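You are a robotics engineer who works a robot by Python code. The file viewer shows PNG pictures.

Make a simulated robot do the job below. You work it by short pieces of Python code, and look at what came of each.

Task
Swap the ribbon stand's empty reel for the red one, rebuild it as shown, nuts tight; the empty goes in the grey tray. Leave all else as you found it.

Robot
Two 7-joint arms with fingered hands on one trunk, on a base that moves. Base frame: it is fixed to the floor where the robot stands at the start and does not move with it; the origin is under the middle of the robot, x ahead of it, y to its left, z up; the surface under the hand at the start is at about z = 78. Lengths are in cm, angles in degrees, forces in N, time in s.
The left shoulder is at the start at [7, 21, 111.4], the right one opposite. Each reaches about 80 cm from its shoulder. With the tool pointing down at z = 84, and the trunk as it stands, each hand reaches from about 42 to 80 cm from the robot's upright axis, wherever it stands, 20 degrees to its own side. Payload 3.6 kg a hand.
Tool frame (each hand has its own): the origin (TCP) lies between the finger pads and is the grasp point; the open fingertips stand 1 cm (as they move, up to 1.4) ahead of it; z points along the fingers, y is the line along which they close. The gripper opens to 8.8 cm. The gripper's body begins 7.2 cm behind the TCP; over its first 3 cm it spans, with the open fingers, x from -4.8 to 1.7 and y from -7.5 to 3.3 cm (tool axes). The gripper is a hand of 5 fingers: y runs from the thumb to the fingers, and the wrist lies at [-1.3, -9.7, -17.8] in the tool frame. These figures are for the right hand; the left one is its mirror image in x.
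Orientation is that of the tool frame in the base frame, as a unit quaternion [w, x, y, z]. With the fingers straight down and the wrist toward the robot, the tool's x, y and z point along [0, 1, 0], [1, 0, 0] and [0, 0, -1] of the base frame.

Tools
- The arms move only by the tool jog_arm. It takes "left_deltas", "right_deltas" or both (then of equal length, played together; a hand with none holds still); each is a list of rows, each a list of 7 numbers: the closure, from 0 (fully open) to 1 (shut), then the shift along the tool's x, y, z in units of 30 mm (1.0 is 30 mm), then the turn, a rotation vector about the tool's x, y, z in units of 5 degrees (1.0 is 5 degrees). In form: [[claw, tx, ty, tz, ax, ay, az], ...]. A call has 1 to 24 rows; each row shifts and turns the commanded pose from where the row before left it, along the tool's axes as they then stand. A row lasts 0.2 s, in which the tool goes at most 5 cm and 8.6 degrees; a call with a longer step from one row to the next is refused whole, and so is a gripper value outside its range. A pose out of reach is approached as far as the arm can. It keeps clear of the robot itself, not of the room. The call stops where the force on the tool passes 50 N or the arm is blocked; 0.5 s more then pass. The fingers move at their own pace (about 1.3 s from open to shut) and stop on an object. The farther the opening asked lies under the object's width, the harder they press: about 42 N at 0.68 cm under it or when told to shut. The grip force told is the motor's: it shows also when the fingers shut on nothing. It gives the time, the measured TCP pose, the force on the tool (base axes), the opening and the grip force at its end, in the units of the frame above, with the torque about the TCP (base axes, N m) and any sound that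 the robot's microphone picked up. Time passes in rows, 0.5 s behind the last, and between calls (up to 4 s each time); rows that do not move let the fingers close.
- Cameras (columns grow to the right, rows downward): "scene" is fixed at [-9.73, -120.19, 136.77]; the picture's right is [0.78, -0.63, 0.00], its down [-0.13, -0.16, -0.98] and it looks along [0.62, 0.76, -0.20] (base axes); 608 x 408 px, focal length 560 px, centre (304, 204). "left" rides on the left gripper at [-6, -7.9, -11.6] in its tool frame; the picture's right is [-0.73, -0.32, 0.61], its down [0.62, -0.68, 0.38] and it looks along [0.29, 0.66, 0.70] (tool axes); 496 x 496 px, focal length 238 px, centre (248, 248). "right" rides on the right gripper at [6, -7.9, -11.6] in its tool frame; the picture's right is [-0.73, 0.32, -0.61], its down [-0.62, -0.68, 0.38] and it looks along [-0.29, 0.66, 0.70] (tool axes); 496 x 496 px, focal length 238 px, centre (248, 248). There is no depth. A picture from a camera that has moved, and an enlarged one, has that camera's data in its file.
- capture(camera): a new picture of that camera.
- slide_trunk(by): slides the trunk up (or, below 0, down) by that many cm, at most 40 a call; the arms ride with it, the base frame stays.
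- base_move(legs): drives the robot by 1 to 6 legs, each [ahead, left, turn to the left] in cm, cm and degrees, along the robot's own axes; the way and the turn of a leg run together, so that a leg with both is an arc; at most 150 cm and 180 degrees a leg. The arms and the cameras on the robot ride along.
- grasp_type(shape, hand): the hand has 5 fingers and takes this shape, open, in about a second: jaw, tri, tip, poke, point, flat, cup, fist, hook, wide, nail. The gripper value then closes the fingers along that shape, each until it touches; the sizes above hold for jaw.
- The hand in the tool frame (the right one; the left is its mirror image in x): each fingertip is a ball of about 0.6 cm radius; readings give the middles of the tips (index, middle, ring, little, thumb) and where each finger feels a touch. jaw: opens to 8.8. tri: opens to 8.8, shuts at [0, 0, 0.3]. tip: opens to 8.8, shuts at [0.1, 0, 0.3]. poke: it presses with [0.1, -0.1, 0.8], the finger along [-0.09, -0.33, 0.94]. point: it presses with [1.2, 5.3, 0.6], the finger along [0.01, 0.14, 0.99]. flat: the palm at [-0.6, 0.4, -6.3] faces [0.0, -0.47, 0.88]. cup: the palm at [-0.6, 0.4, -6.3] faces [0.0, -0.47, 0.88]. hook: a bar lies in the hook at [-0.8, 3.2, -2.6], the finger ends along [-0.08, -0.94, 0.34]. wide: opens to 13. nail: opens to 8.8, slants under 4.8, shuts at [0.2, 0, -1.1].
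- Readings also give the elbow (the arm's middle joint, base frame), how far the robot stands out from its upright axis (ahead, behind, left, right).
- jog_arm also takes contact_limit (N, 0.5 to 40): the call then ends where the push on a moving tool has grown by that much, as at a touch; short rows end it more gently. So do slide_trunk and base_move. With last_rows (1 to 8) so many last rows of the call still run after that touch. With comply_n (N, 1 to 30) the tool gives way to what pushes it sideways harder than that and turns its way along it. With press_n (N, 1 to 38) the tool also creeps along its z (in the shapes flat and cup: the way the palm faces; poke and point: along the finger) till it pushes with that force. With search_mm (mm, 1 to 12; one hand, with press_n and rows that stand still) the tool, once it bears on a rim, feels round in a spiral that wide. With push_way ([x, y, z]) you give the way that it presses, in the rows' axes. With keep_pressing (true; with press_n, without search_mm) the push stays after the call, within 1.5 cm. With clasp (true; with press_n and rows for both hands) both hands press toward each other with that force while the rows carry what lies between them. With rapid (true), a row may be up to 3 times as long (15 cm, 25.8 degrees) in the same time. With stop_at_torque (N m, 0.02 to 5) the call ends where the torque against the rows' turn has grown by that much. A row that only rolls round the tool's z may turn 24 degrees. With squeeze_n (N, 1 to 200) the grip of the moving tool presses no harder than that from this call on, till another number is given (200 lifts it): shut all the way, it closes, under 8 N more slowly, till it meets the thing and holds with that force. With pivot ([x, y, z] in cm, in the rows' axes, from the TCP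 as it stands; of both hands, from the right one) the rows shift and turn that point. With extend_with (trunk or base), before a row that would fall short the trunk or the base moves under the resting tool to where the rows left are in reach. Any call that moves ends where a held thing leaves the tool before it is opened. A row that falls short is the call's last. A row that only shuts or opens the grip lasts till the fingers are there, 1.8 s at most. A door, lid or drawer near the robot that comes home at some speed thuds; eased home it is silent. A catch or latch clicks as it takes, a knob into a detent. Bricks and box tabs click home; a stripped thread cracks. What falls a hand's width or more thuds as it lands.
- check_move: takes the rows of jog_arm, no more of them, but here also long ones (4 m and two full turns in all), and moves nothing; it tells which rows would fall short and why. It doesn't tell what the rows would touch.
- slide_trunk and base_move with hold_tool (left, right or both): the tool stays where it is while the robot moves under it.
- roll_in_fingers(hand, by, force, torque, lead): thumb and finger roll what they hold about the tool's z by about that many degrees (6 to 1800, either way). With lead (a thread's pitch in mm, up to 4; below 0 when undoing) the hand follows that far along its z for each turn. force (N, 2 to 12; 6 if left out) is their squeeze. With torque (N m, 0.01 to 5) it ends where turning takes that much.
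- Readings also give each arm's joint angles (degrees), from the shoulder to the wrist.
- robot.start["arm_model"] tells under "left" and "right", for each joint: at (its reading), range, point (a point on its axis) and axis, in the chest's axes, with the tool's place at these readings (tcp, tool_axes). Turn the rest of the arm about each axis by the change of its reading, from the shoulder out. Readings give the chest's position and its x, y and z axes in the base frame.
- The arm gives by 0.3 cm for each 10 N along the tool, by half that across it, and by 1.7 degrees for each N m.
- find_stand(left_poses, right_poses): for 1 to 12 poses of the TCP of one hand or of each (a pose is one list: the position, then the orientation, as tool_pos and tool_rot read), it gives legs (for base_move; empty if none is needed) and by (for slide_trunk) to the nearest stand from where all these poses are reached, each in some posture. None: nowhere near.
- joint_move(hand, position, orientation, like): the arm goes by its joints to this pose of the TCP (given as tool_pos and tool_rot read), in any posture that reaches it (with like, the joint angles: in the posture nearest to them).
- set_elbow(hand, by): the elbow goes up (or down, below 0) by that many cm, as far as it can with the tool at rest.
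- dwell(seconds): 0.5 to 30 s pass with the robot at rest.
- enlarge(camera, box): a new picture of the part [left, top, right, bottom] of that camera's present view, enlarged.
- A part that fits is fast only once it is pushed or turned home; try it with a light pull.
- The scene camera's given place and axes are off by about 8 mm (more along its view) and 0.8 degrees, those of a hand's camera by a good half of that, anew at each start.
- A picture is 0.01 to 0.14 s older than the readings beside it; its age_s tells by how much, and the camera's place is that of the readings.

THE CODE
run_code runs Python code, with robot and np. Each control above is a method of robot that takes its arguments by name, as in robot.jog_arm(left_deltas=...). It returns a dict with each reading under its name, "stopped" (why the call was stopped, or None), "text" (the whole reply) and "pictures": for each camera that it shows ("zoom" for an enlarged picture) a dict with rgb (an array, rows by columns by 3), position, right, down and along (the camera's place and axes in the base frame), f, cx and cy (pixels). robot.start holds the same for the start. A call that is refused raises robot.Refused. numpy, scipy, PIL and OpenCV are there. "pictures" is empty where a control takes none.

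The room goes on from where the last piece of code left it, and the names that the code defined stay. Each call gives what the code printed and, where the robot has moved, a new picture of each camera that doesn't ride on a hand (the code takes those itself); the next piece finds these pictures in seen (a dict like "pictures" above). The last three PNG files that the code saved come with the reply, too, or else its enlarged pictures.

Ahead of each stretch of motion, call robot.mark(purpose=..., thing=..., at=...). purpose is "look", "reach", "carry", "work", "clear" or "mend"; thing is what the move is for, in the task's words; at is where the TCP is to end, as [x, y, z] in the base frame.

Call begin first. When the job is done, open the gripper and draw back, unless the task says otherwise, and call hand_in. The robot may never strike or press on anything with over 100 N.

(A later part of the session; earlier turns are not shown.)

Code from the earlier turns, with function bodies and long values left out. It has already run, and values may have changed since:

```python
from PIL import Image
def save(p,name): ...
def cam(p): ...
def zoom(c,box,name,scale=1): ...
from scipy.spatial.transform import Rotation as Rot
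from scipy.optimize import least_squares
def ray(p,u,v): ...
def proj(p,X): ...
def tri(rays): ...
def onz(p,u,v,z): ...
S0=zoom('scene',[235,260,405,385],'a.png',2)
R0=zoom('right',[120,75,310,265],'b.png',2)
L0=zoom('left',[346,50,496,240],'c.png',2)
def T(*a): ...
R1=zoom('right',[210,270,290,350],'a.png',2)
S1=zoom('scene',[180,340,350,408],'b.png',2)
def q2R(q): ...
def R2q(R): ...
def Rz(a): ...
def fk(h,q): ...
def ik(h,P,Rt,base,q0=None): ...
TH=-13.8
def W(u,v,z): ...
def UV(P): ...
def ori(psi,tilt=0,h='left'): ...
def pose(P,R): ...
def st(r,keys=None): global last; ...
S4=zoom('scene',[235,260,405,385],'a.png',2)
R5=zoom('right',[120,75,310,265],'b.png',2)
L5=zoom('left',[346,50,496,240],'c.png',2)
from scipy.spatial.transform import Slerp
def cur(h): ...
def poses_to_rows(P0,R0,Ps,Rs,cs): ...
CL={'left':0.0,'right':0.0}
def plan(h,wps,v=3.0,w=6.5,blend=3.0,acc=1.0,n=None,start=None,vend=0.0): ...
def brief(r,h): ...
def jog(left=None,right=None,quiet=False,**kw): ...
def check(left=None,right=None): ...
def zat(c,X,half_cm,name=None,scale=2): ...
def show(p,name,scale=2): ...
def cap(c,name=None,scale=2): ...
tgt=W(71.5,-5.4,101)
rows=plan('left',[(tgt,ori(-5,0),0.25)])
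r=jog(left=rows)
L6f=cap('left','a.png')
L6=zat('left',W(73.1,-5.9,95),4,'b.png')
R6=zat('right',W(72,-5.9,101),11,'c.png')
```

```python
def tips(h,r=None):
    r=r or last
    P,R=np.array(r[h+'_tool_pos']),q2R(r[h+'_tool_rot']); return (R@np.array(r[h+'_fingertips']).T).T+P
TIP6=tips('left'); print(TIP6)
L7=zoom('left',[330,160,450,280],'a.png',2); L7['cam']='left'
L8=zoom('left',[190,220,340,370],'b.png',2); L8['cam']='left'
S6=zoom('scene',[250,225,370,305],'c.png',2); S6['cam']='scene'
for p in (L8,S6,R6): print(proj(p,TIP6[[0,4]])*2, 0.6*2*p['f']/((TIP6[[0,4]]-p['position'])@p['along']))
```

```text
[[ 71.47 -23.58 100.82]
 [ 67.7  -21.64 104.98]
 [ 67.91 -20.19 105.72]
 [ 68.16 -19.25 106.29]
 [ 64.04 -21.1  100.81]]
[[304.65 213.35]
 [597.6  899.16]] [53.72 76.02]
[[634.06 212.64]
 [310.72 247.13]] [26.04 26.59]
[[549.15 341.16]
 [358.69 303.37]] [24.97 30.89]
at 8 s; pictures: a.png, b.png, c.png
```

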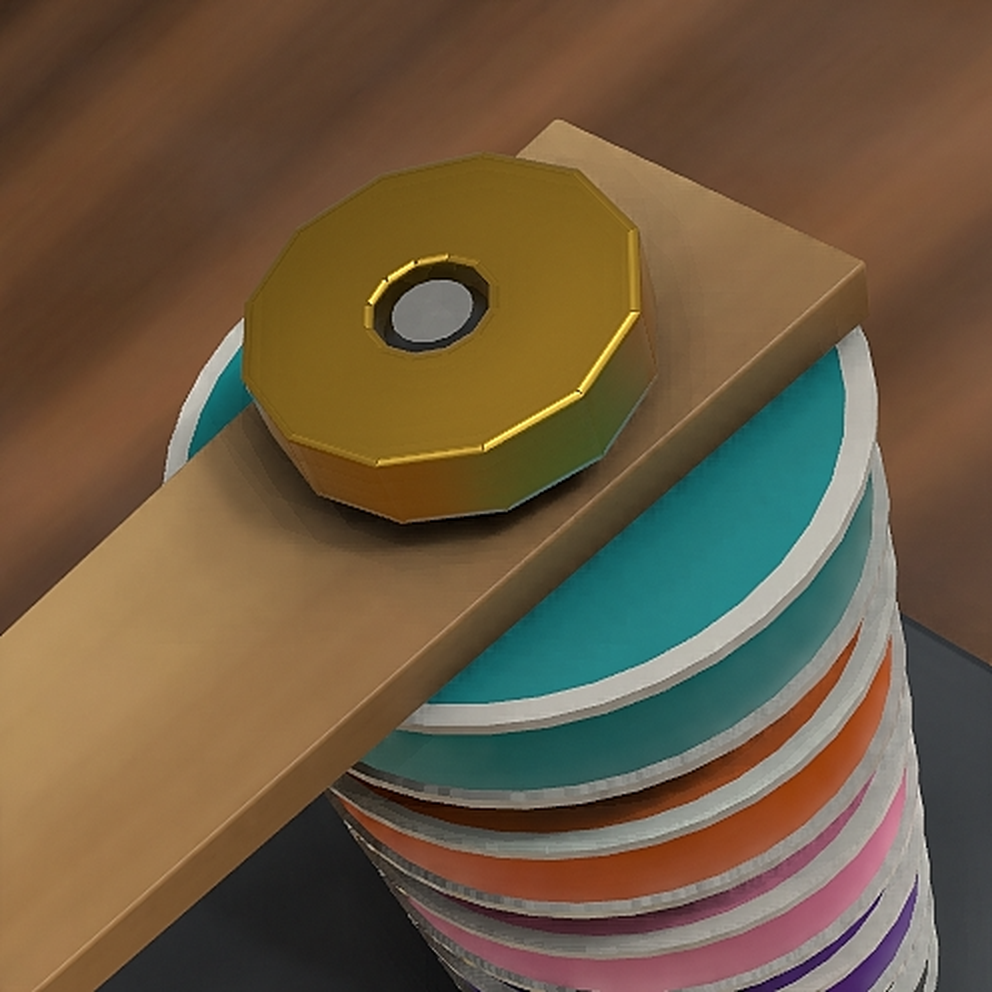

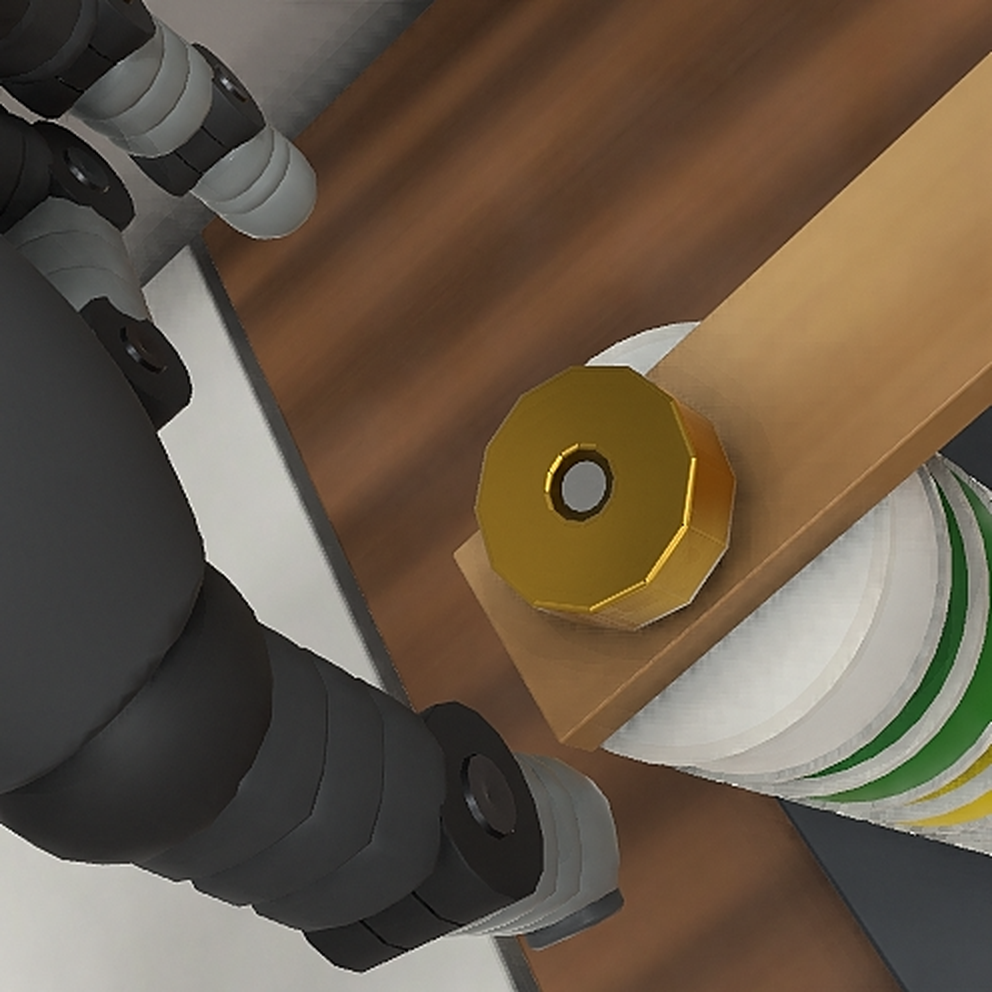

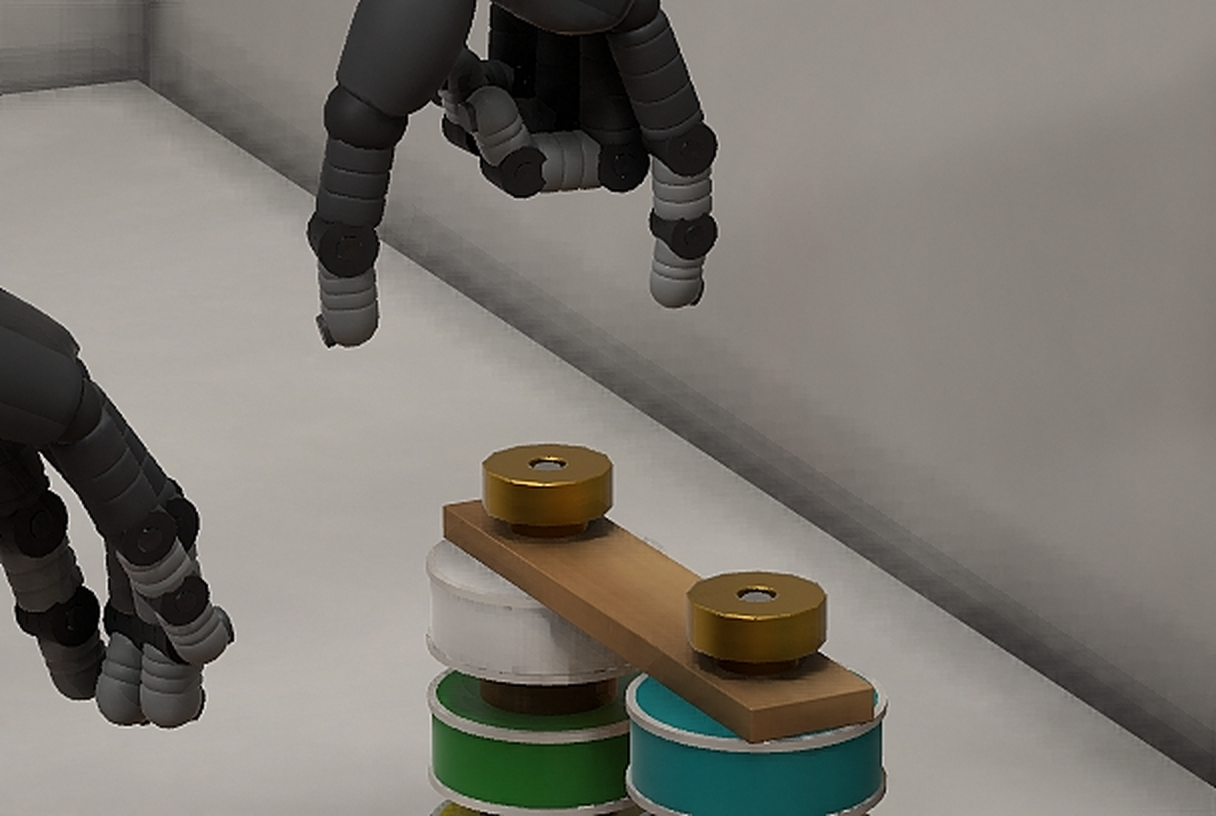

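```python
OBS=[]  # (pic, name or known xyz, u2, v2, sigma in 2x px)
def ob(p,n,u,v,s=2.0): OBS.append((p,n,u/2,v/2,s/2))
for a in [(S0,'NL',505,68),(R0,'NL',603,121),(L0,'NL',742,134),(R5,'NL',624,140),(L5,'NL',788,107),(L6,'NL',397,517),(S6,'NL',547,465),(R6,'NL',379,515),
 (S0,'NR',639,154),(R0,'NR',857,451),(R5,'NR',876,470),(L7,'NR',432,311),(S6,'NR',756,596),(R6,'NR',625,836),
 (S0,'bFL',437,96),(R0,'bFL',471,90),(L0,'bFL',648,331),(R5,'bFL',492,109),(L5,'bFL',689,307),(L6,'bFL',362,931),(S6,'bFL',444,506),(R6,'bFL',252,485),
 (L0,'bBL',559,266),(L5,'bBL',597,241),(L6,'bBL',187,628),
 (S0,'bFR',636,229),(R0,'bFR',855,581),(R5,'bFR',873,602),(L7,'bFR',865,262),(S6,'bFR',752,712),(R6,'bFR',622,962),
 (S0,'bBR',713,215),(R0,'bBR',892,544),(R5,'bBR',910,564),(L7,'bBR',558,119),(S6,'bBR',873,690),(R6,'bBR',661,926),
 (S0,'gFL',310,494),(R0,'gFL',75,449),(L0,'gFL',660,925),(R5,'gFL',91,463),(L5,'gFL',682,913),(L6f,'gFL',692,789),
 (L0,'gBL',451,679),(L5,'gBL',472,663),
 (S0,'gFR',570,739),(R0,'gFR',520,964),(R5,'gFR',537,977),
 (S0,'gBR',857,664),(R0,'gBR',677,806),(R5,'gBR',690,818)]: ob(*a)
R1['cam']='right';S1['cam']='scene'
ob(R1,'red',502,500);ob(S1,'red',1039,734)
ob(L8,TIP6[0],266,188,5);ob(S6,TIP6[0],676,281,3);ob(R6,TIP6[0],541,376,3)
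ob(S6,TIP6[4],348,318,4);ob(R6,TIP6[4],358,353,4)
CAL={c:np.zeros(6) for c in ('scene','left','right')}
def fix(p,d=None,e=None):
    d=CAL[p['cam']] if d is None else d
    R=np.array([p['right'],p['down'],p['along']],float).T
    U,_,Vt=np.linalg.svd(R);R=U@Vt
    pos=np.array(p['position'],float)+R@d[:3]; R2=R@Rot.from_rotvec(np.radians(d[3:])).as_matrix()
    if e is not None: pos=pos+e[:3]; R2=Rot.from_rotvec(np.radians(e[3:])).as_matrix()@R2
    q=dict(p); q.update(position=pos,right=R2[:,0],down=R2[:,1],along=R2[:,2]); return q
PT={}
SAMEZ=[('NL','NR'),('bFL','bFR'),('bFL','bBR'),('bFL','bBL'),('gFL','gFR'),('gFL','gBR'),('gFL','gBL')]
def BA(sp=0.04,sr=0.05,verbose=True):
    names=sorted({o[1] for o in OBS if isinstance(o[1],str)})
    keys=sorted({(o[0]['cam'],tuple(np.round(o[0]['position'],3))) for o in OBS if o[0]['cam']!='scene'})
    X0=[PT[n] if n in PT else tri([ray(fix(o[0]),o[2],o[3]) for o in OBS if isinstance(o[1],str) and o[1]==n])[0] for n in names]
    cams=['scene','left','right']; nk=len(keys)
    def f(x,det=False):
        D={c:x[6*i:6*i+6] for i,c in enumerate(cams)}; E={k:x[18+6*i:24+6*i] for i,k in enumerate(keys)}
        X={n:x[18+6*nk+3*i:21+6*nk+3*i] for i,n in enumerate(names)}; res=[];cache={}
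        for p,n,u,v,s in OBS:
            if id(p) not in cache: cache[id(p)]=fix(p,D[p['cam']],E.get((p['cam'],tuple(np.round(p['position'],3)))))
            res+=list((proj(cache[id(p)],X[n] if isinstance(n,str) else n)-[u,v])/s)
        if det: return D,E,X,np.array(res).reshape(-1,2)
        res+=list(D['scene']/[.8,.8,1.2,.8,.8,.8])+list(D['left']/.45)+list(D['right']/.45)
        for k in keys: res+=list(E[k]/[sp,sp,sp,sr,sr,sr])
        for a,b in SAMEZ: res.append((X[a][2]-X[b][2])/0.03)
        return np.array(res)
    x0=np.r_[np.concatenate([CAL[c] for c in cams]),np.zeros(6*nk),np.concatenate(X0)]
    s=least_squares(f,x0,loss='soft_l1')
    D,E,X,res=f(s.x,True); CAL.update(D); PT.update(X)
    sd=np.sqrt(np.diag(np.linalg.inv(s.jac.T@s.jac)))
    if verbose:
        print('cost',s.cost,'n',len(OBS)); 
        for i,c in enumerate(cams): print(c,D[c],'+-',sd[6*i:6*i+6])
        for k in keys: print(k[0],np.array(k[1]),E[k])
        for i,n in enumerate(names): print(n,UV(X[n]),'+-',sd[18+6*nk+3*i:21+6*nk+3*i])
        for o,r_ in zip(OBS,res):
            if np.abs(r_).max()>1.5: print('  big',o[0]['cam'],o[1],o[2]*2,o[3]*2,r_)
BA()
```

```text
cost 18.36918876612087 n 58
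scene [-0.25 -0.96  1.85  0.22 -0.27  0.29] +- [0.52 0.51 0.68 0.22 0.23 0.26]
left [ 0.33  0.35 -0.16  0.09  0.24  0.26] +- [0.11 0.1  0.12 0.25 0.29 0.13]
right [-0.04 -0.3  -0.29  0.39  0.25  0.05] +- [0.16 0.24 0.17 0.37 0.24 0.17]
left [ 49.36  -5.51 117.91] [ 0.    0.04 -0.02  0.03  0.    0.01]
left [ 49.51  -4.71 117.9 ] [-0.   -0.03  0.03 -0.03 -0.   -0.01]
left [ 58.56 -25.46 112.62] [-0.   -0.   -0.01  0.    0.   -0.  ]
right [ 36.05 -27.44 111.03] [ 0.01 -0.02  0.   -0.03 -0.01 -0.  ]
right [ 36.32 -26.88 111.08] [ 0.01  0.03 -0.02  0.02  0.01  0.02]
right [ 36.43 -26.97 110.99] [-0.02 -0.01  0.02  0.01 -0.01 -0.02]
NL [71.81 -5.84 96.93] +- [0.09 0.05 0.07]
NR [ 72.01 -15.75  96.94] +- [0.09 0.07 0.07]
bBL [73.23 -3.34 95.45] +- [0.09 0.06 0.07]
bBR [ 73.52 -18.18  95.46] +- [0.09 0.07 0.07]
bFL [70.29 -3.43 95.46] +- [0.09 0.06 0.07]
bFR [ 70.62 -18.26  95.46] +- [0.09 0.07 0.07]
gBL [76.89 -0.27 80.  ] +- [0.19 0.11 0.14]
gBR [ 77.52 -20.88  80.  ] +- [0.18 0.12 0.14]
gFL [66.31 -0.63 80.  ] +- [0.14 0.09 0.14]
gFR [ 66.79 -21.17  79.99] +- [0.14 0.11 0.14]
red [ 64.48 -30.71  80.32] +- [0.16 0.14 0.16]
  big left gFL 692.0 789.0 [-1.81  0.02]
  big right gFR 520.0 964.0 [ 1.78 -0.23]
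  big right [ 64.04 -21.1  100.81] 358.0 353.0 [-0.77 -2.37]
at 8 s; pictures: none, as the robot has not moved
```

```python
robot.mark(purpose='reach',thing='left nut',at=[float(x) for x in W(71.85,-5.84,96.75)])
rows=plan('left',[(W(71.87,-5.84,98.6),ori(-5,0),0.4),(W(71.87,-5.84,96.75),None,0.45)],acc=0.6)
r=jog(left=rows); print(len(rows),r['left_fingertips'])
TIP9=tips('left')
L9=zoom('left',[190,220,340,370],'a.png',2); L9['cam']='left'
S9=zoom('scene',[260,240,360,307],'b.png',2); S9['cam']='scene'
R9=zat('right',W(71.8,-5.9,97),5,'c.png')
for p in (L9,S9,R9): print(proj(fix(p),np.r_[TIP9[[0,4]],[PT['NL']]])*2)
```

```text
t=9.6 left uvz=[71.99 -5.88 97.  ] z-axis=[ 0.  0. -1.] y-axis=[ 1.   -0.09  0.  ] F=[-0.07  0.29  0.  ] tq=[0.0, 0.0, 0.01] w=4.91 gf=0.0 q=[104.4, 18.7, -109.7, 67.2, 80.4, -55.0, 50.3]
    left joints allow a turn about the tool's z of : [60.0, -60.0]
6 [[-0.01, 2.98, 0.31], [0.68, -0.35, -3.88], [2.12, -0.61, -4.62], [3.02, -0.67, -5.15], [-0.03, -3.09, 0.35]]
[[292.64 240.11]
 [505.01 739.12]
 [370.3  463.  ]]
[[692.63 366.91]
 [390.88 406.56]
 [535.95 373.67]]
[[633.09 590.34]
 [301.   596.01]
 [484.34 569.88]]
at 10 s; pictures: scene, a.png, b.png, c.png
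```

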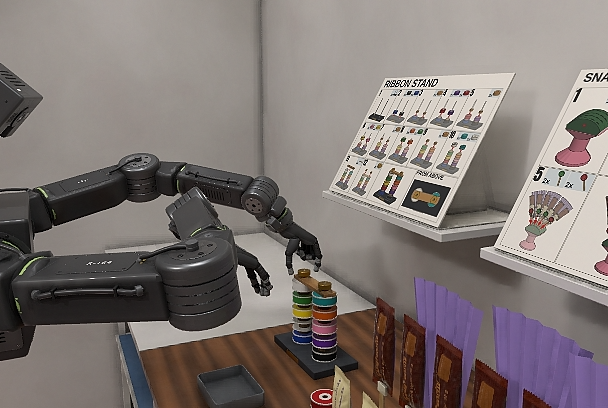

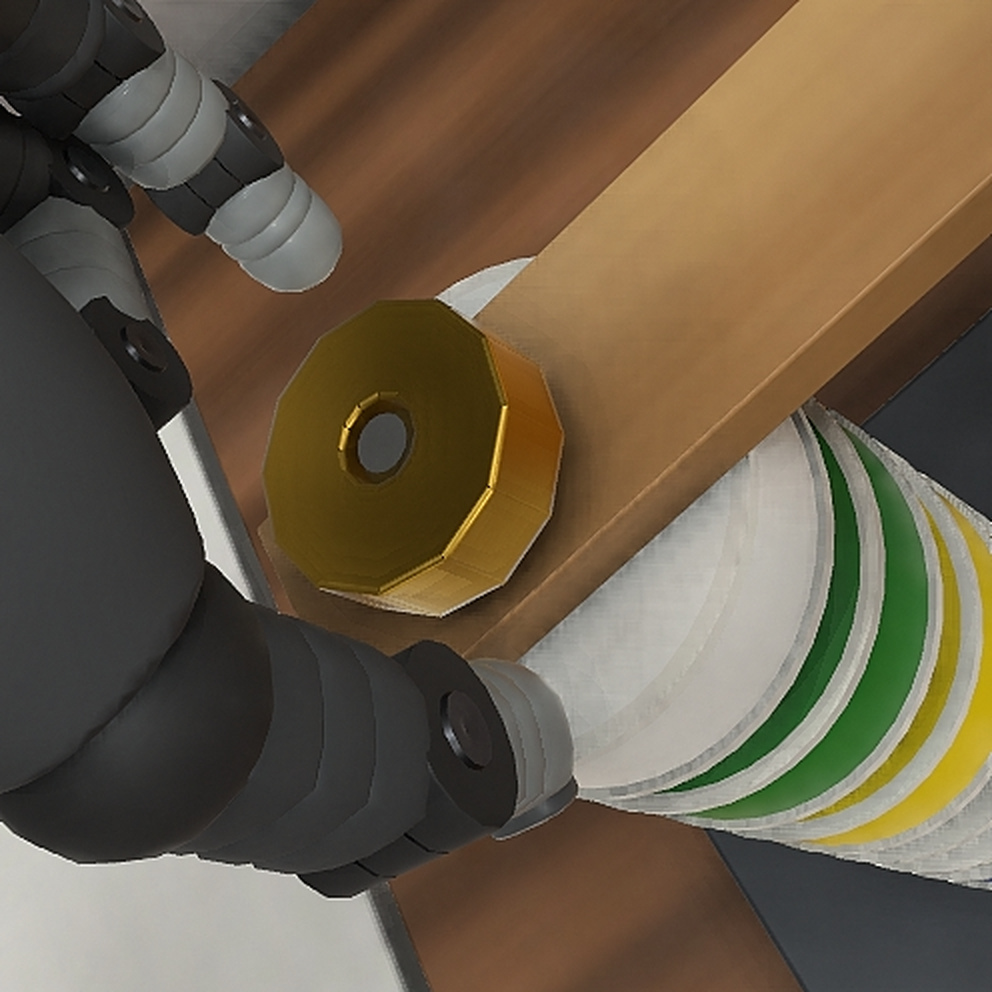

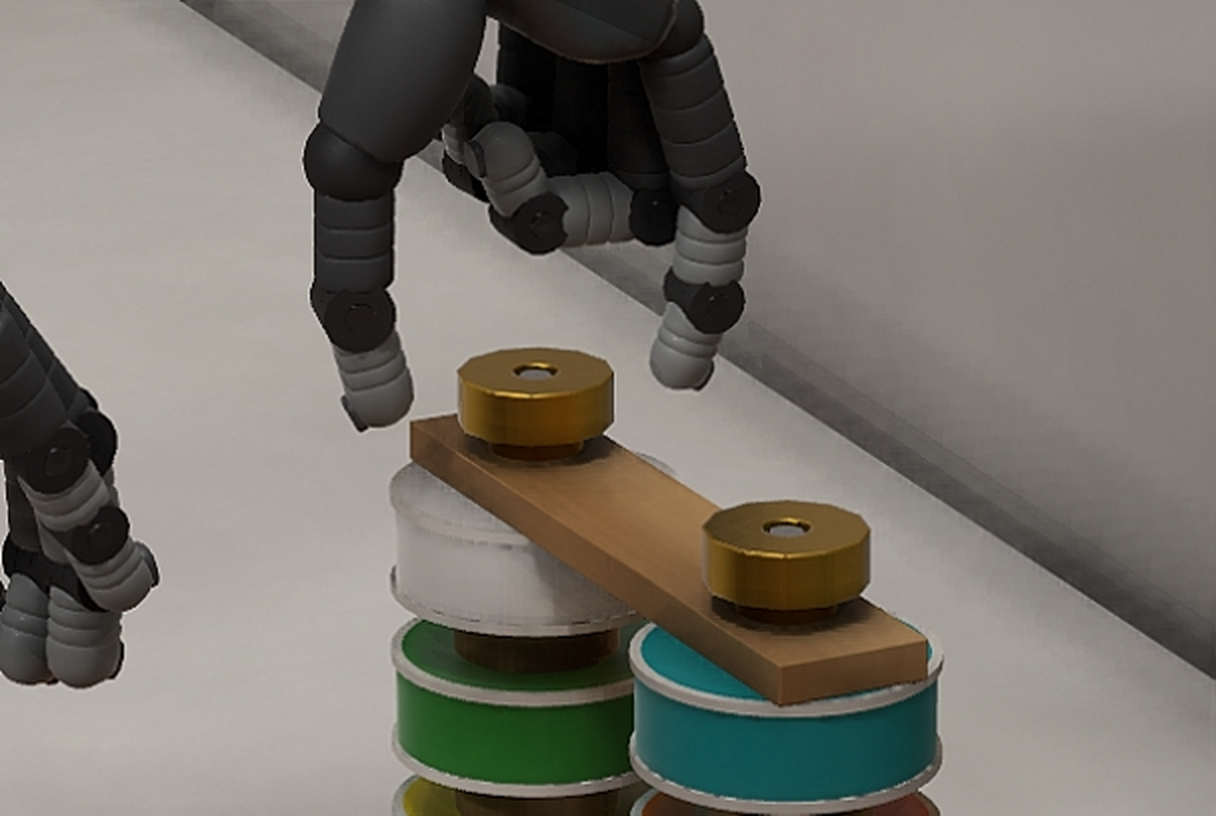

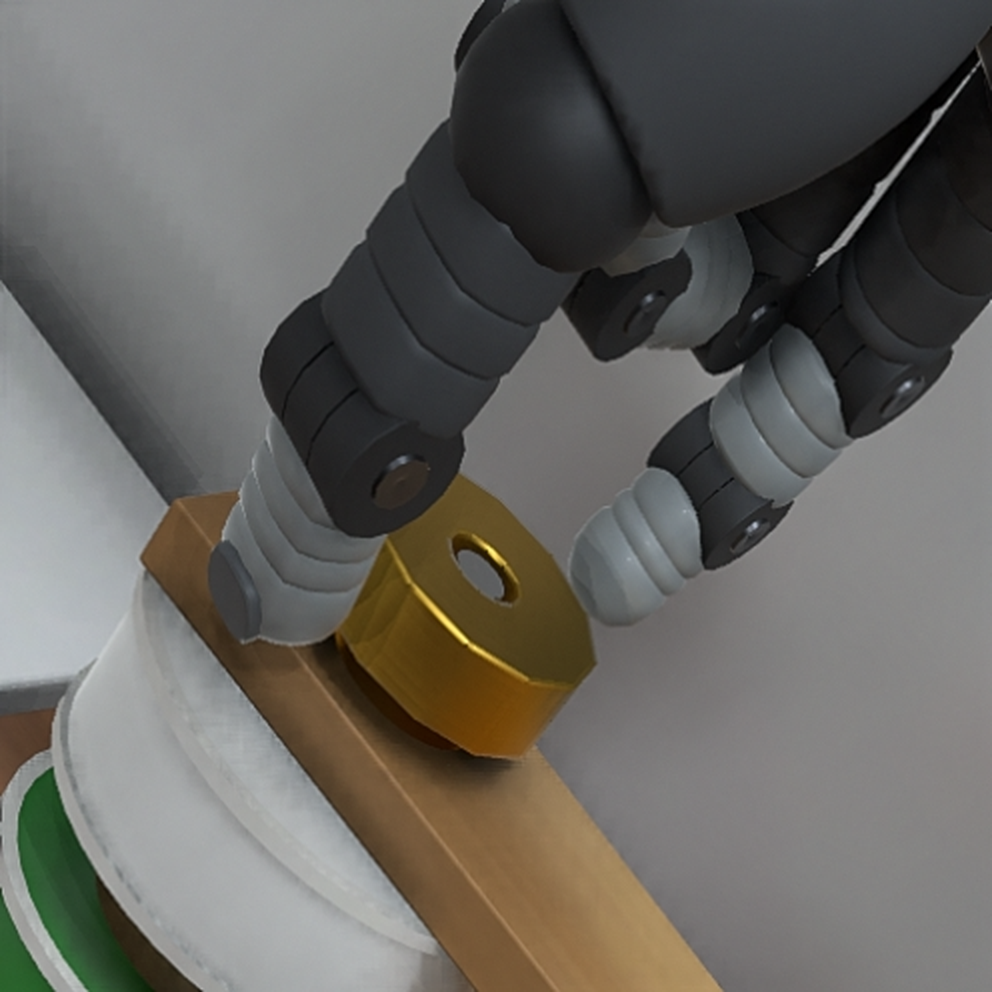

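```python
def key(p): return (p['cam'],tuple(np.round(p['position'],3)))
# fingertip observations: ('tip', key of that hand's stop, xyz as read)
OBS=[o for o in OBS if isinstance(o[1],str)]
def obt(p,pk,X,u,v,s): OBS.append((p,(key(pk),np.array(X)),u/2,v/2,s/2))
obt(L8,L8,TIP6[0],266,188,5);obt(S6,L8,TIP6[0],676,281,3);obt(R6,L8,TIP6[0],541,376,3)
obt(S6,L8,TIP6[4],348,318,4);obt(R6,L8,TIP6[4],358,353,4)
obt(L9,L9,TIP9[0],290,241,5);obt(S9,L9,TIP9[0],681,359,3);obt(R9,L9,TIP9[0],620,574,4)
obt(S9,L9,TIP9[4],379,394,4);obt(R9,L9,TIP9[4],288,577,6)
for a in [(L9,'NL',382,442),(S9,'NL',536,374),(R9,'NL',484,571),(S9,'NR',786,530),(S9,'bFL',411,423),(R9,'bFL',176,499),(L9,'bBL',259,526),(S9,'bFR',780,669),(S9,'bBR',926,643)]: ob(*a)
EE={}
def BA(sp=0.1,sr=0.12,verbose=True):
    names=sorted({o[1] for o in OBS if isinstance(o[1],str)})
    keys=sorted({key(o[0]) for o in OBS if o[0]['cam']!='scene'}|{o[1][0] for o in OBS if not isinstance(o[1],str)})
    X0=[PT[n] if n in PT else tri([ray(fix(o[0]),o[2],o[3]) for o in OBS if isinstance(o[1],str) and o[1]==n])[0] for n in names]
    cams=['scene','left','right']; nk=len(keys)
    def f(x,det=False):
        D={c:x[6*i:6*i+6] for i,c in enumerate(cams)}; E={k:x[18+6*i:24+6*i] for i,k in enumerate(keys)}
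        X={n:x[18+6*nk+3*i:21+6*nk+3*i] for i,n in enumerate(names)}; res=[];cache={}
        for p,n,u,v,s in OBS:
            if id(p) not in cache: cache[id(p)]=fix(p,D[p['cam']],E.get(key(p)))
            if isinstance(n,str): Y=X[n]
            else:
                e=E[n[0]]; c0=np.array(n[0][1]); Y=c0+e[:3]+Rot.from_rotvec(np.radians(e[3:])).apply(n[1]-c0)
            res+=list((proj(cache[id(p)],Y)-[u,v])/s)
        if det: return D,E,X,np.array(res).reshape(-1,2)
        res+=list(D['scene']/[.8,.8,1.2,.8,.8,.8])+list(D['left']/.45)+list(D['right']/.45)
        for k in keys: res+=list(E[k]/[sp,sp,sp,sr,sr,sr])
        for a,b in SAMEZ: res.append((X[a][2]-X[b][2])/0.03)
        return np.array(res)
    x0=np.r_[np.concatenate([CAL[c] for c in cams]),np.concatenate([EE.get(k,np.zeros(6)) for k in keys]),np.concatenate(X0)]
    s=least_squares(f,x0,loss='soft_l1',max_nfev=25)
    D,E,X,res=f(s.x,True); CAL.update(D); PT.update(X); EE.update(E)
    sd=np.sqrt(np.diag(np.linalg.inv(s.jac.T@s.jac)))
    if verbose:
        print('cost',s.cost,'n',len(OBS)); 
        for i,c in enumerate(cams): print(c,D[c],'+-',sd[6*i:6*i+6])
        for k in keys: print(k[0],np.array(k[1]),UV(E[k][:3]),E[k][3:])
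        for i,n in enumerate(names): print(n,UV(X[n]),'+-',sd[18+6*nk+3*i:21+6*nk+3*i])
        for o,r_ in zip(OBS,res):
            if np.abs(r_).max()>1.5: print('  big',o[0]['cam'],o[1],o[2]*2,o[3]*2,r_)
def true_tcp(h,p):
    P,R=cur(h); e=EE[key(p)]; c0=np.array(p['position']); Rr=Rot.from_rotvec(np.radians(e[3:])).as_matrix()
    return c0+e[:3]+Rr@(P-c0),Rr@R
BA()
P,R=true_tcp('left',L9); print('true tcp',UV(P),'nut in tool',R.T@(PT['NL']-P))
```

```text
cost 17.169238649870742 n 72
scene [-0.16 -0.86  1.22  0.23 -0.25  0.25] +- [0.54 0.44 0.73 0.19 0.23 0.26]
left [ 0.35  0.36 -0.21  0.13  0.2   0.3 ] +- [0.09 0.08 0.11 0.26 0.29 0.19]
right [ 0.02 -0.16 -0.28  0.36  0.21  0.09] +- [0.17 0.23 0.18 0.32 0.24 0.19]
left [ 49.36  -5.51 117.91] [-0.01  0.04 -0.02] [ 0.04 -0.02 -0.02]
left [ 49.51  -4.71 117.9 ] [-0.   -0.03  0.06] [-0.04  0.01  0.01]
left [ 58.56 -25.46 112.62] [ 0.09 -0.12 -0.07] [-0.01 -0.02 -0.02]
left [ 59.08 -26.01 108.64] [-0.05  0.05  0.01] [0.02 0.03 0.03]
right [ 36.05 -27.44 111.03] [ 0.03 -0.01 -0.01] [-0.08 -0.01  0.03]
right [ 36.32 -26.88 111.08] [ 0.03  0.04 -0.04] [0.02 0.01 0.02]
right [ 36.43 -26.97 110.99] [-0.1  -0.03  0.06] [ 0.05 -0.01 -0.05]
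right [ 36.43 -26.96 110.99] [0.   0.   0.01] [-0.   -0.02  0.  ]
NL [71.92 -5.95 96.82] +- [0.09 0.1  0.08]
NR [ 72.11 -15.91  96.83] +- [0.11 0.13 0.09]
bBL [73.36 -3.44 95.33] +- [0.1  0.1  0.09]
bBR [ 73.63 -18.34  95.33] +- [0.12 0.14 0.09]
bFL [70.39 -3.53 95.34] +- [0.09 0.1  0.09]
bFR [ 70.71 -18.42  95.34] +- [0.11 0.14 0.09]
gBL [77.05 -0.34 79.79] +- [0.19 0.14 0.15]
gBR [ 77.67 -21.04  79.8 ] +- [0.18 0.17 0.15]
gFL [66.41 -0.69 79.79] +- [0.14 0.11 0.15]
gFR [ 66.88 -21.33  79.79] +- [0.16 0.16 0.15]
red [ 64.56 -30.93  80.13] +- [0.17 0.2  0.16]
  big left gFL 692.0 789.0 [-1.75  0.16]
  big right gFR 520.0 964.0 [ 1.51 -0.36]
  big right (('left', (np.float64(58.56), np.float64(-25.46), np.float64(112.62))), array([ 64.04, -21.1 , 100.81])) 358.0 353.0 [-0.54 -2.05]
true tcp [71.93 -5.82 97.01] nut in tool [-0.13  0.    0.19]
at 10 s; pictures: none, as the robot has not moved
```

```python
robot.mark(purpose='work',thing='left nut',at=[float(x) for x in W(71.92,-5.95,96.65)])
r=jog(left=[[0.55,-0.11/3,0.04/3,0.35/3,0,0,0]])
r=st(robot.roll_in_fingers(hand='left',by=-180,force=10,lead=-2)); print(r['text'])
L10=zoom('left',[190,220,340,370],'a.png',2); L10['cam']='left'
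S10=zoom('scene',[235,260,405,385],'b.png',2); S10['cam']='scene'
R10=zat('right',W(71.8,-5.9,97),5,'c.png')
```

```text
t=10.3 left uvz=[71.92 -6.08 96.53] z-axis=[ 0.  0. -1.] y-axis=[ 1.   -0.09  0.  ] F=[-0.05  0.19  0.4 ] tq=[-0.02, -0.05, 0.02] w=3.65 gf=0.0 q=[104.0, 18.6, -109.8, 67.3, 79.9, -54.7, 50.7]
    left joints allow a turn about the tool's z of : [60.0, -60.0]
t: 45.1
left_tool_pos: [68.42, -23.03, 96.76]
left_tool_rot: [-0.005, 0.817, 0.576, -0.002]
left_wrist_force: [-0.3, -0.1, 0.3]
left_mean force: [0.36, 0.26, 0.33]
left_ft_torque: [-0.02, 0.02, 0.01]
left_grip_width: 3.47
left_finger_force: 0.0
left_shape: tip
left_fingertips: [[0.06, 2.35, 0.36], [0.76, -0.32, -3.91], [2.13, -0.57, -4.64], [2.95, -0.75, -5.24], [0.0, -2.37, 0.34]]
left_joint angles: [95.5, 20.1, -93.7, 66.5, 69.9, -63.1, 46.0]
left_elbow: [42.49, 5.05, 114.43]
right_tool_pos: [44.23, -33.12, 99.29]
right_tool_rot: [-0.002, 0.705, 0.709, -0.002]
right_wrist_force: [0.9, 0.6, -0.4]
right_mean force: [-0.16, 0.06, 0.02]
right_ft_torque: [0.02, 0.01, 0.0]
right_grip_width: 8.78
right_finger_force: 0.0
right_shape: jaw
right_fingertips: [[0.53, 4.93, 0.16], [-0.9, 4.94, 0.27], [-2.31, 5.03, -0.06], [-3.59, 4.76, -1.56], [-0.02, -4.98, 0.06]]
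right_joint angles: [96.4, 42.5, -85.5, 124.6, -115.7, 81.4, -109.8]
right_elbow: [21.27, -60.6, 114.27]
trunk travel left (down, up): [-65.2, 28.8]
robot x, y, heading: [-0.06, -14.37, -13.4]
stands out: [72.9, 26.7, 35.7, 46.0]
chest position: [0.3, -14.53, 111.48]
chest axes: [[0.9726, -0.2324, -0.0034], [0.2324, 0.9726, 0.0003], [0.0033, -0.0011, 1.0]]
fingers rolled: -180.0
strokes: 4
at 45 s; pictures: scene, a.png, b.png, c.png
```

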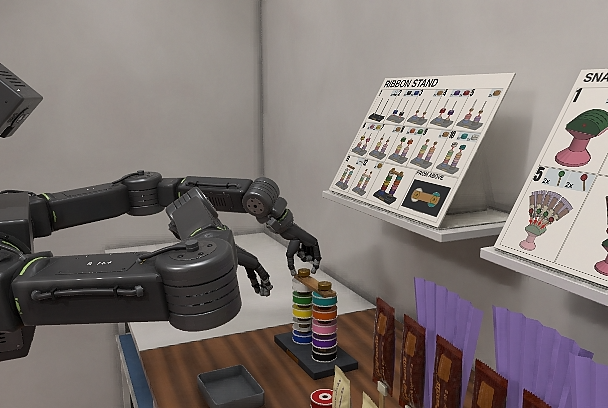

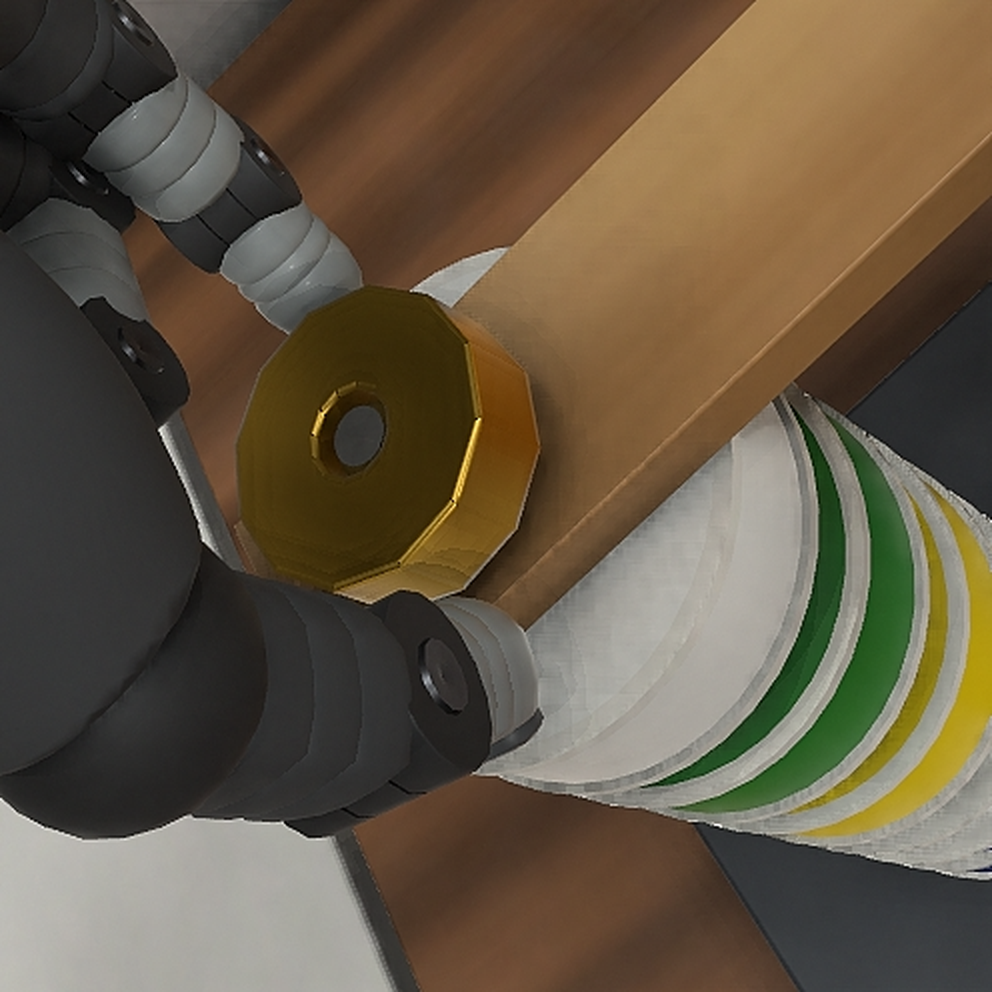

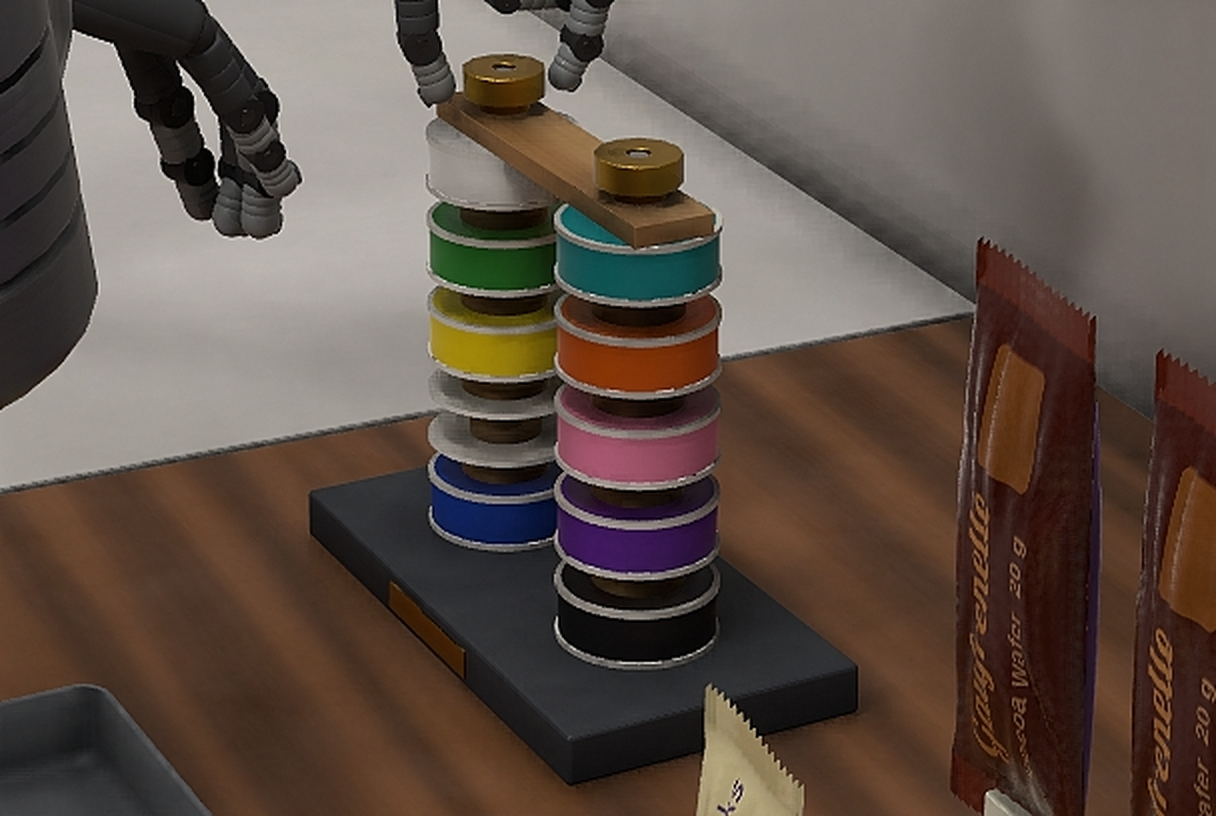

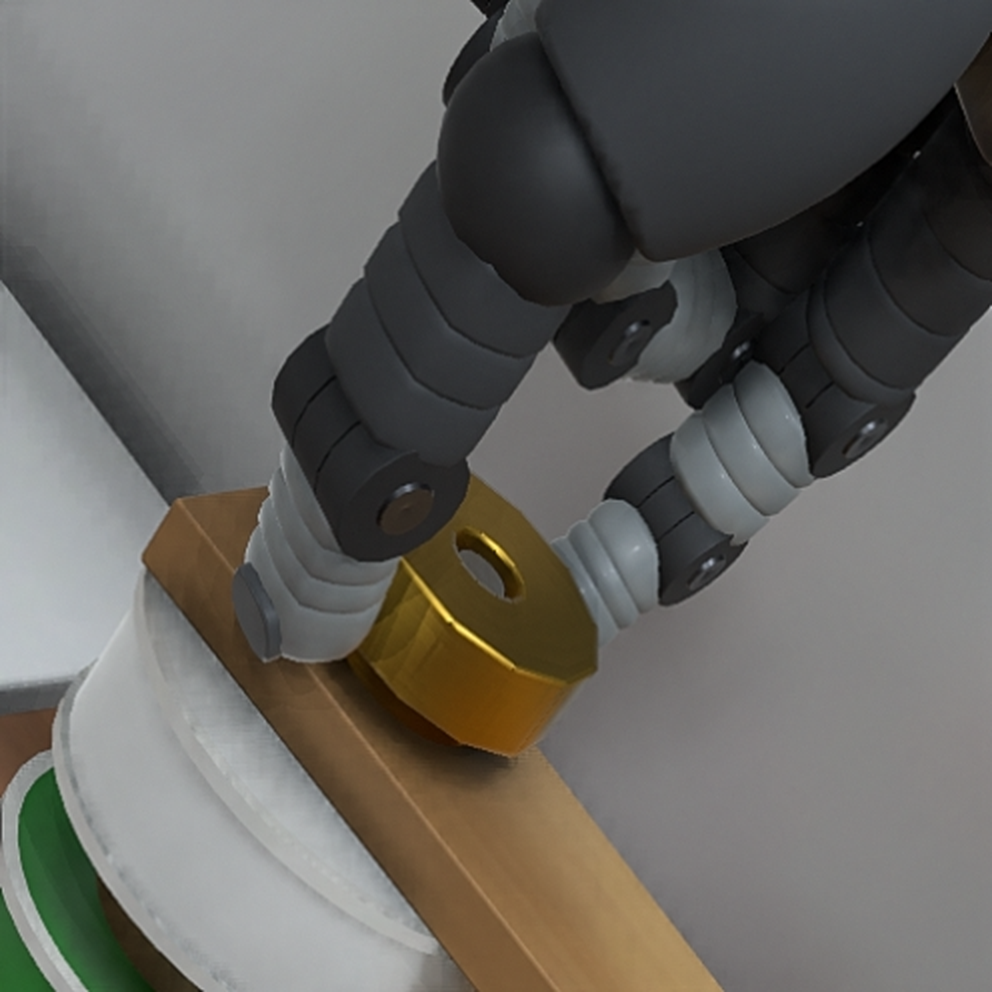

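```python
a=proj(fix(R9),np.array([PT['NL'],PT['NL']+[0,0,0.1]]))*2; print(a, a[1]-a[0])
r=st(robot.roll_in_fingers(hand='left',by=-1080,force=7,lead=-1.5)); brief(r,'left')
L11=zoom('left',[190,220,340,370],'a.png',2); L11['cam']='left'
S11=zoom('scene',[260,240,360,307],'b.png',2); S11['cam']='scene'
R11=zat('right',W(71.8,-5.9,97),5,'c.png')
```

```text
[[484.42 569.92]
 [490.   562.13]] [ 5.59 -7.79]
Traceback (most recent call last):
  File "code17", line 3, in <module>
    r=st(robot.roll_in_fingers(hand='left',by=-1080,force=7,lead=-1.5)); brief(r,'left')
         ~~~~~~~~~~~~~~~~~~~~~^^^^^^^^^^^^^^^^^^^^^^^^^^^^^^^^^^^^^^^^
Refused: the controller broke the call off; the robot may have moved
at 112 s; pictures: scene
```

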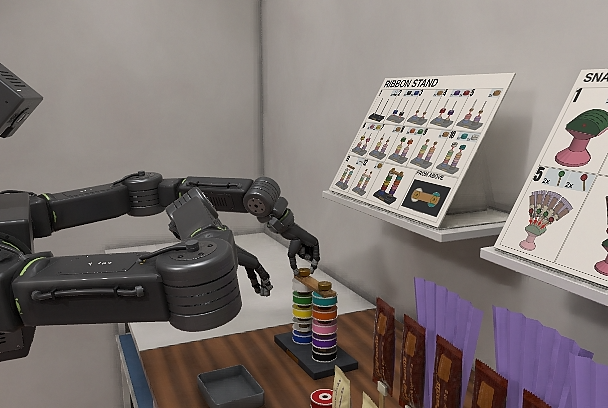

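```python
r=robot.capture(camera='left'); print([k for k in r if k!='pictures'], r['text'])
r=st(robot.dwell(seconds=0.5)); print(r['text'])
L11=zoom('left',[190,220,340,370],'a.png',2); L11['cam']='left'
S11=zoom('scene',[260,240,360,307],'b.png',2); S11['cam']='scene'
R11=zat('right',W(71.8,-5.9,97),5,'c.png')
```

```text
['stopped', 'text', 'taken'] taken
t: 112.7
left_tool_pos: [68.39, -23.07, 96.69]
left_tool_rot: [-0.006, 0.816, 0.578, -0.004]
left_wrist_force: [-6.9, 0.9, -0.5]
left_mean force: [0.08, 0.35, 0.19]
left_ft_torque: [0.05, 0.02, -0.02]
left_grip_width: 2.22
left_finger_force: 42.7
left_shape: tip
left_fingertips: [[-0.05, 1.67, 0.23], [0.72, -0.18, -4.79], [2.03, -0.48, -5.4], [3.06, -0.42, -5.77], [0.21, -1.58, 0.19]]
left_touch: [[-0.16, 1.42, 0.3], -, -, -, [0.09, -1.32, 0.21]]
left_joint angles: [95.1, 19.8, -92.8, 66.1, 69.5, -64.0, 46.0]
left_elbow: [42.32, 5.07, 113.73]
right_tool_pos: [44.22, -33.1, 99.3]
right_tool_rot: [-0.002, 0.705, 0.709, -0.002]
right_wrist_force: [-0.1, 0.4, 0.2]
right_mean force: [-0.04, -0.07, 0.05]
right_ft_torque: [-0.01, -0.01, 0.01]
right_grip_width: 8.78
right_finger_force: 0.0
right_shape: jaw
right_fingertips: [[0.53, 4.93, 0.16], [-0.9, 4.94, 0.27], [-2.31, 5.03, -0.06], [-3.59, 4.76, -1.56], [-0.02, -4.98, 0.06]]
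right_joint angles: [96.4, 42.5, -85.5, 124.6, -115.6, 81.4, -109.8]
right_elbow: [21.27, -60.6, 114.27]
trunk travel left (down, up): [-65.2, 28.8]
robot x, y, heading: [-0.06, -14.37, -13.4]
stands out: [72.5, 26.7, 35.5, 46.0]
chest position: [0.31, -14.51, 111.45]
chest axes: [[0.9726, -0.2324, -0.0034], [0.2324, 0.9726, 0.0001], [0.0033, -0.0009, 1.0]]
at 113 s; pictures: scene, a.png, b.png, c.png
```

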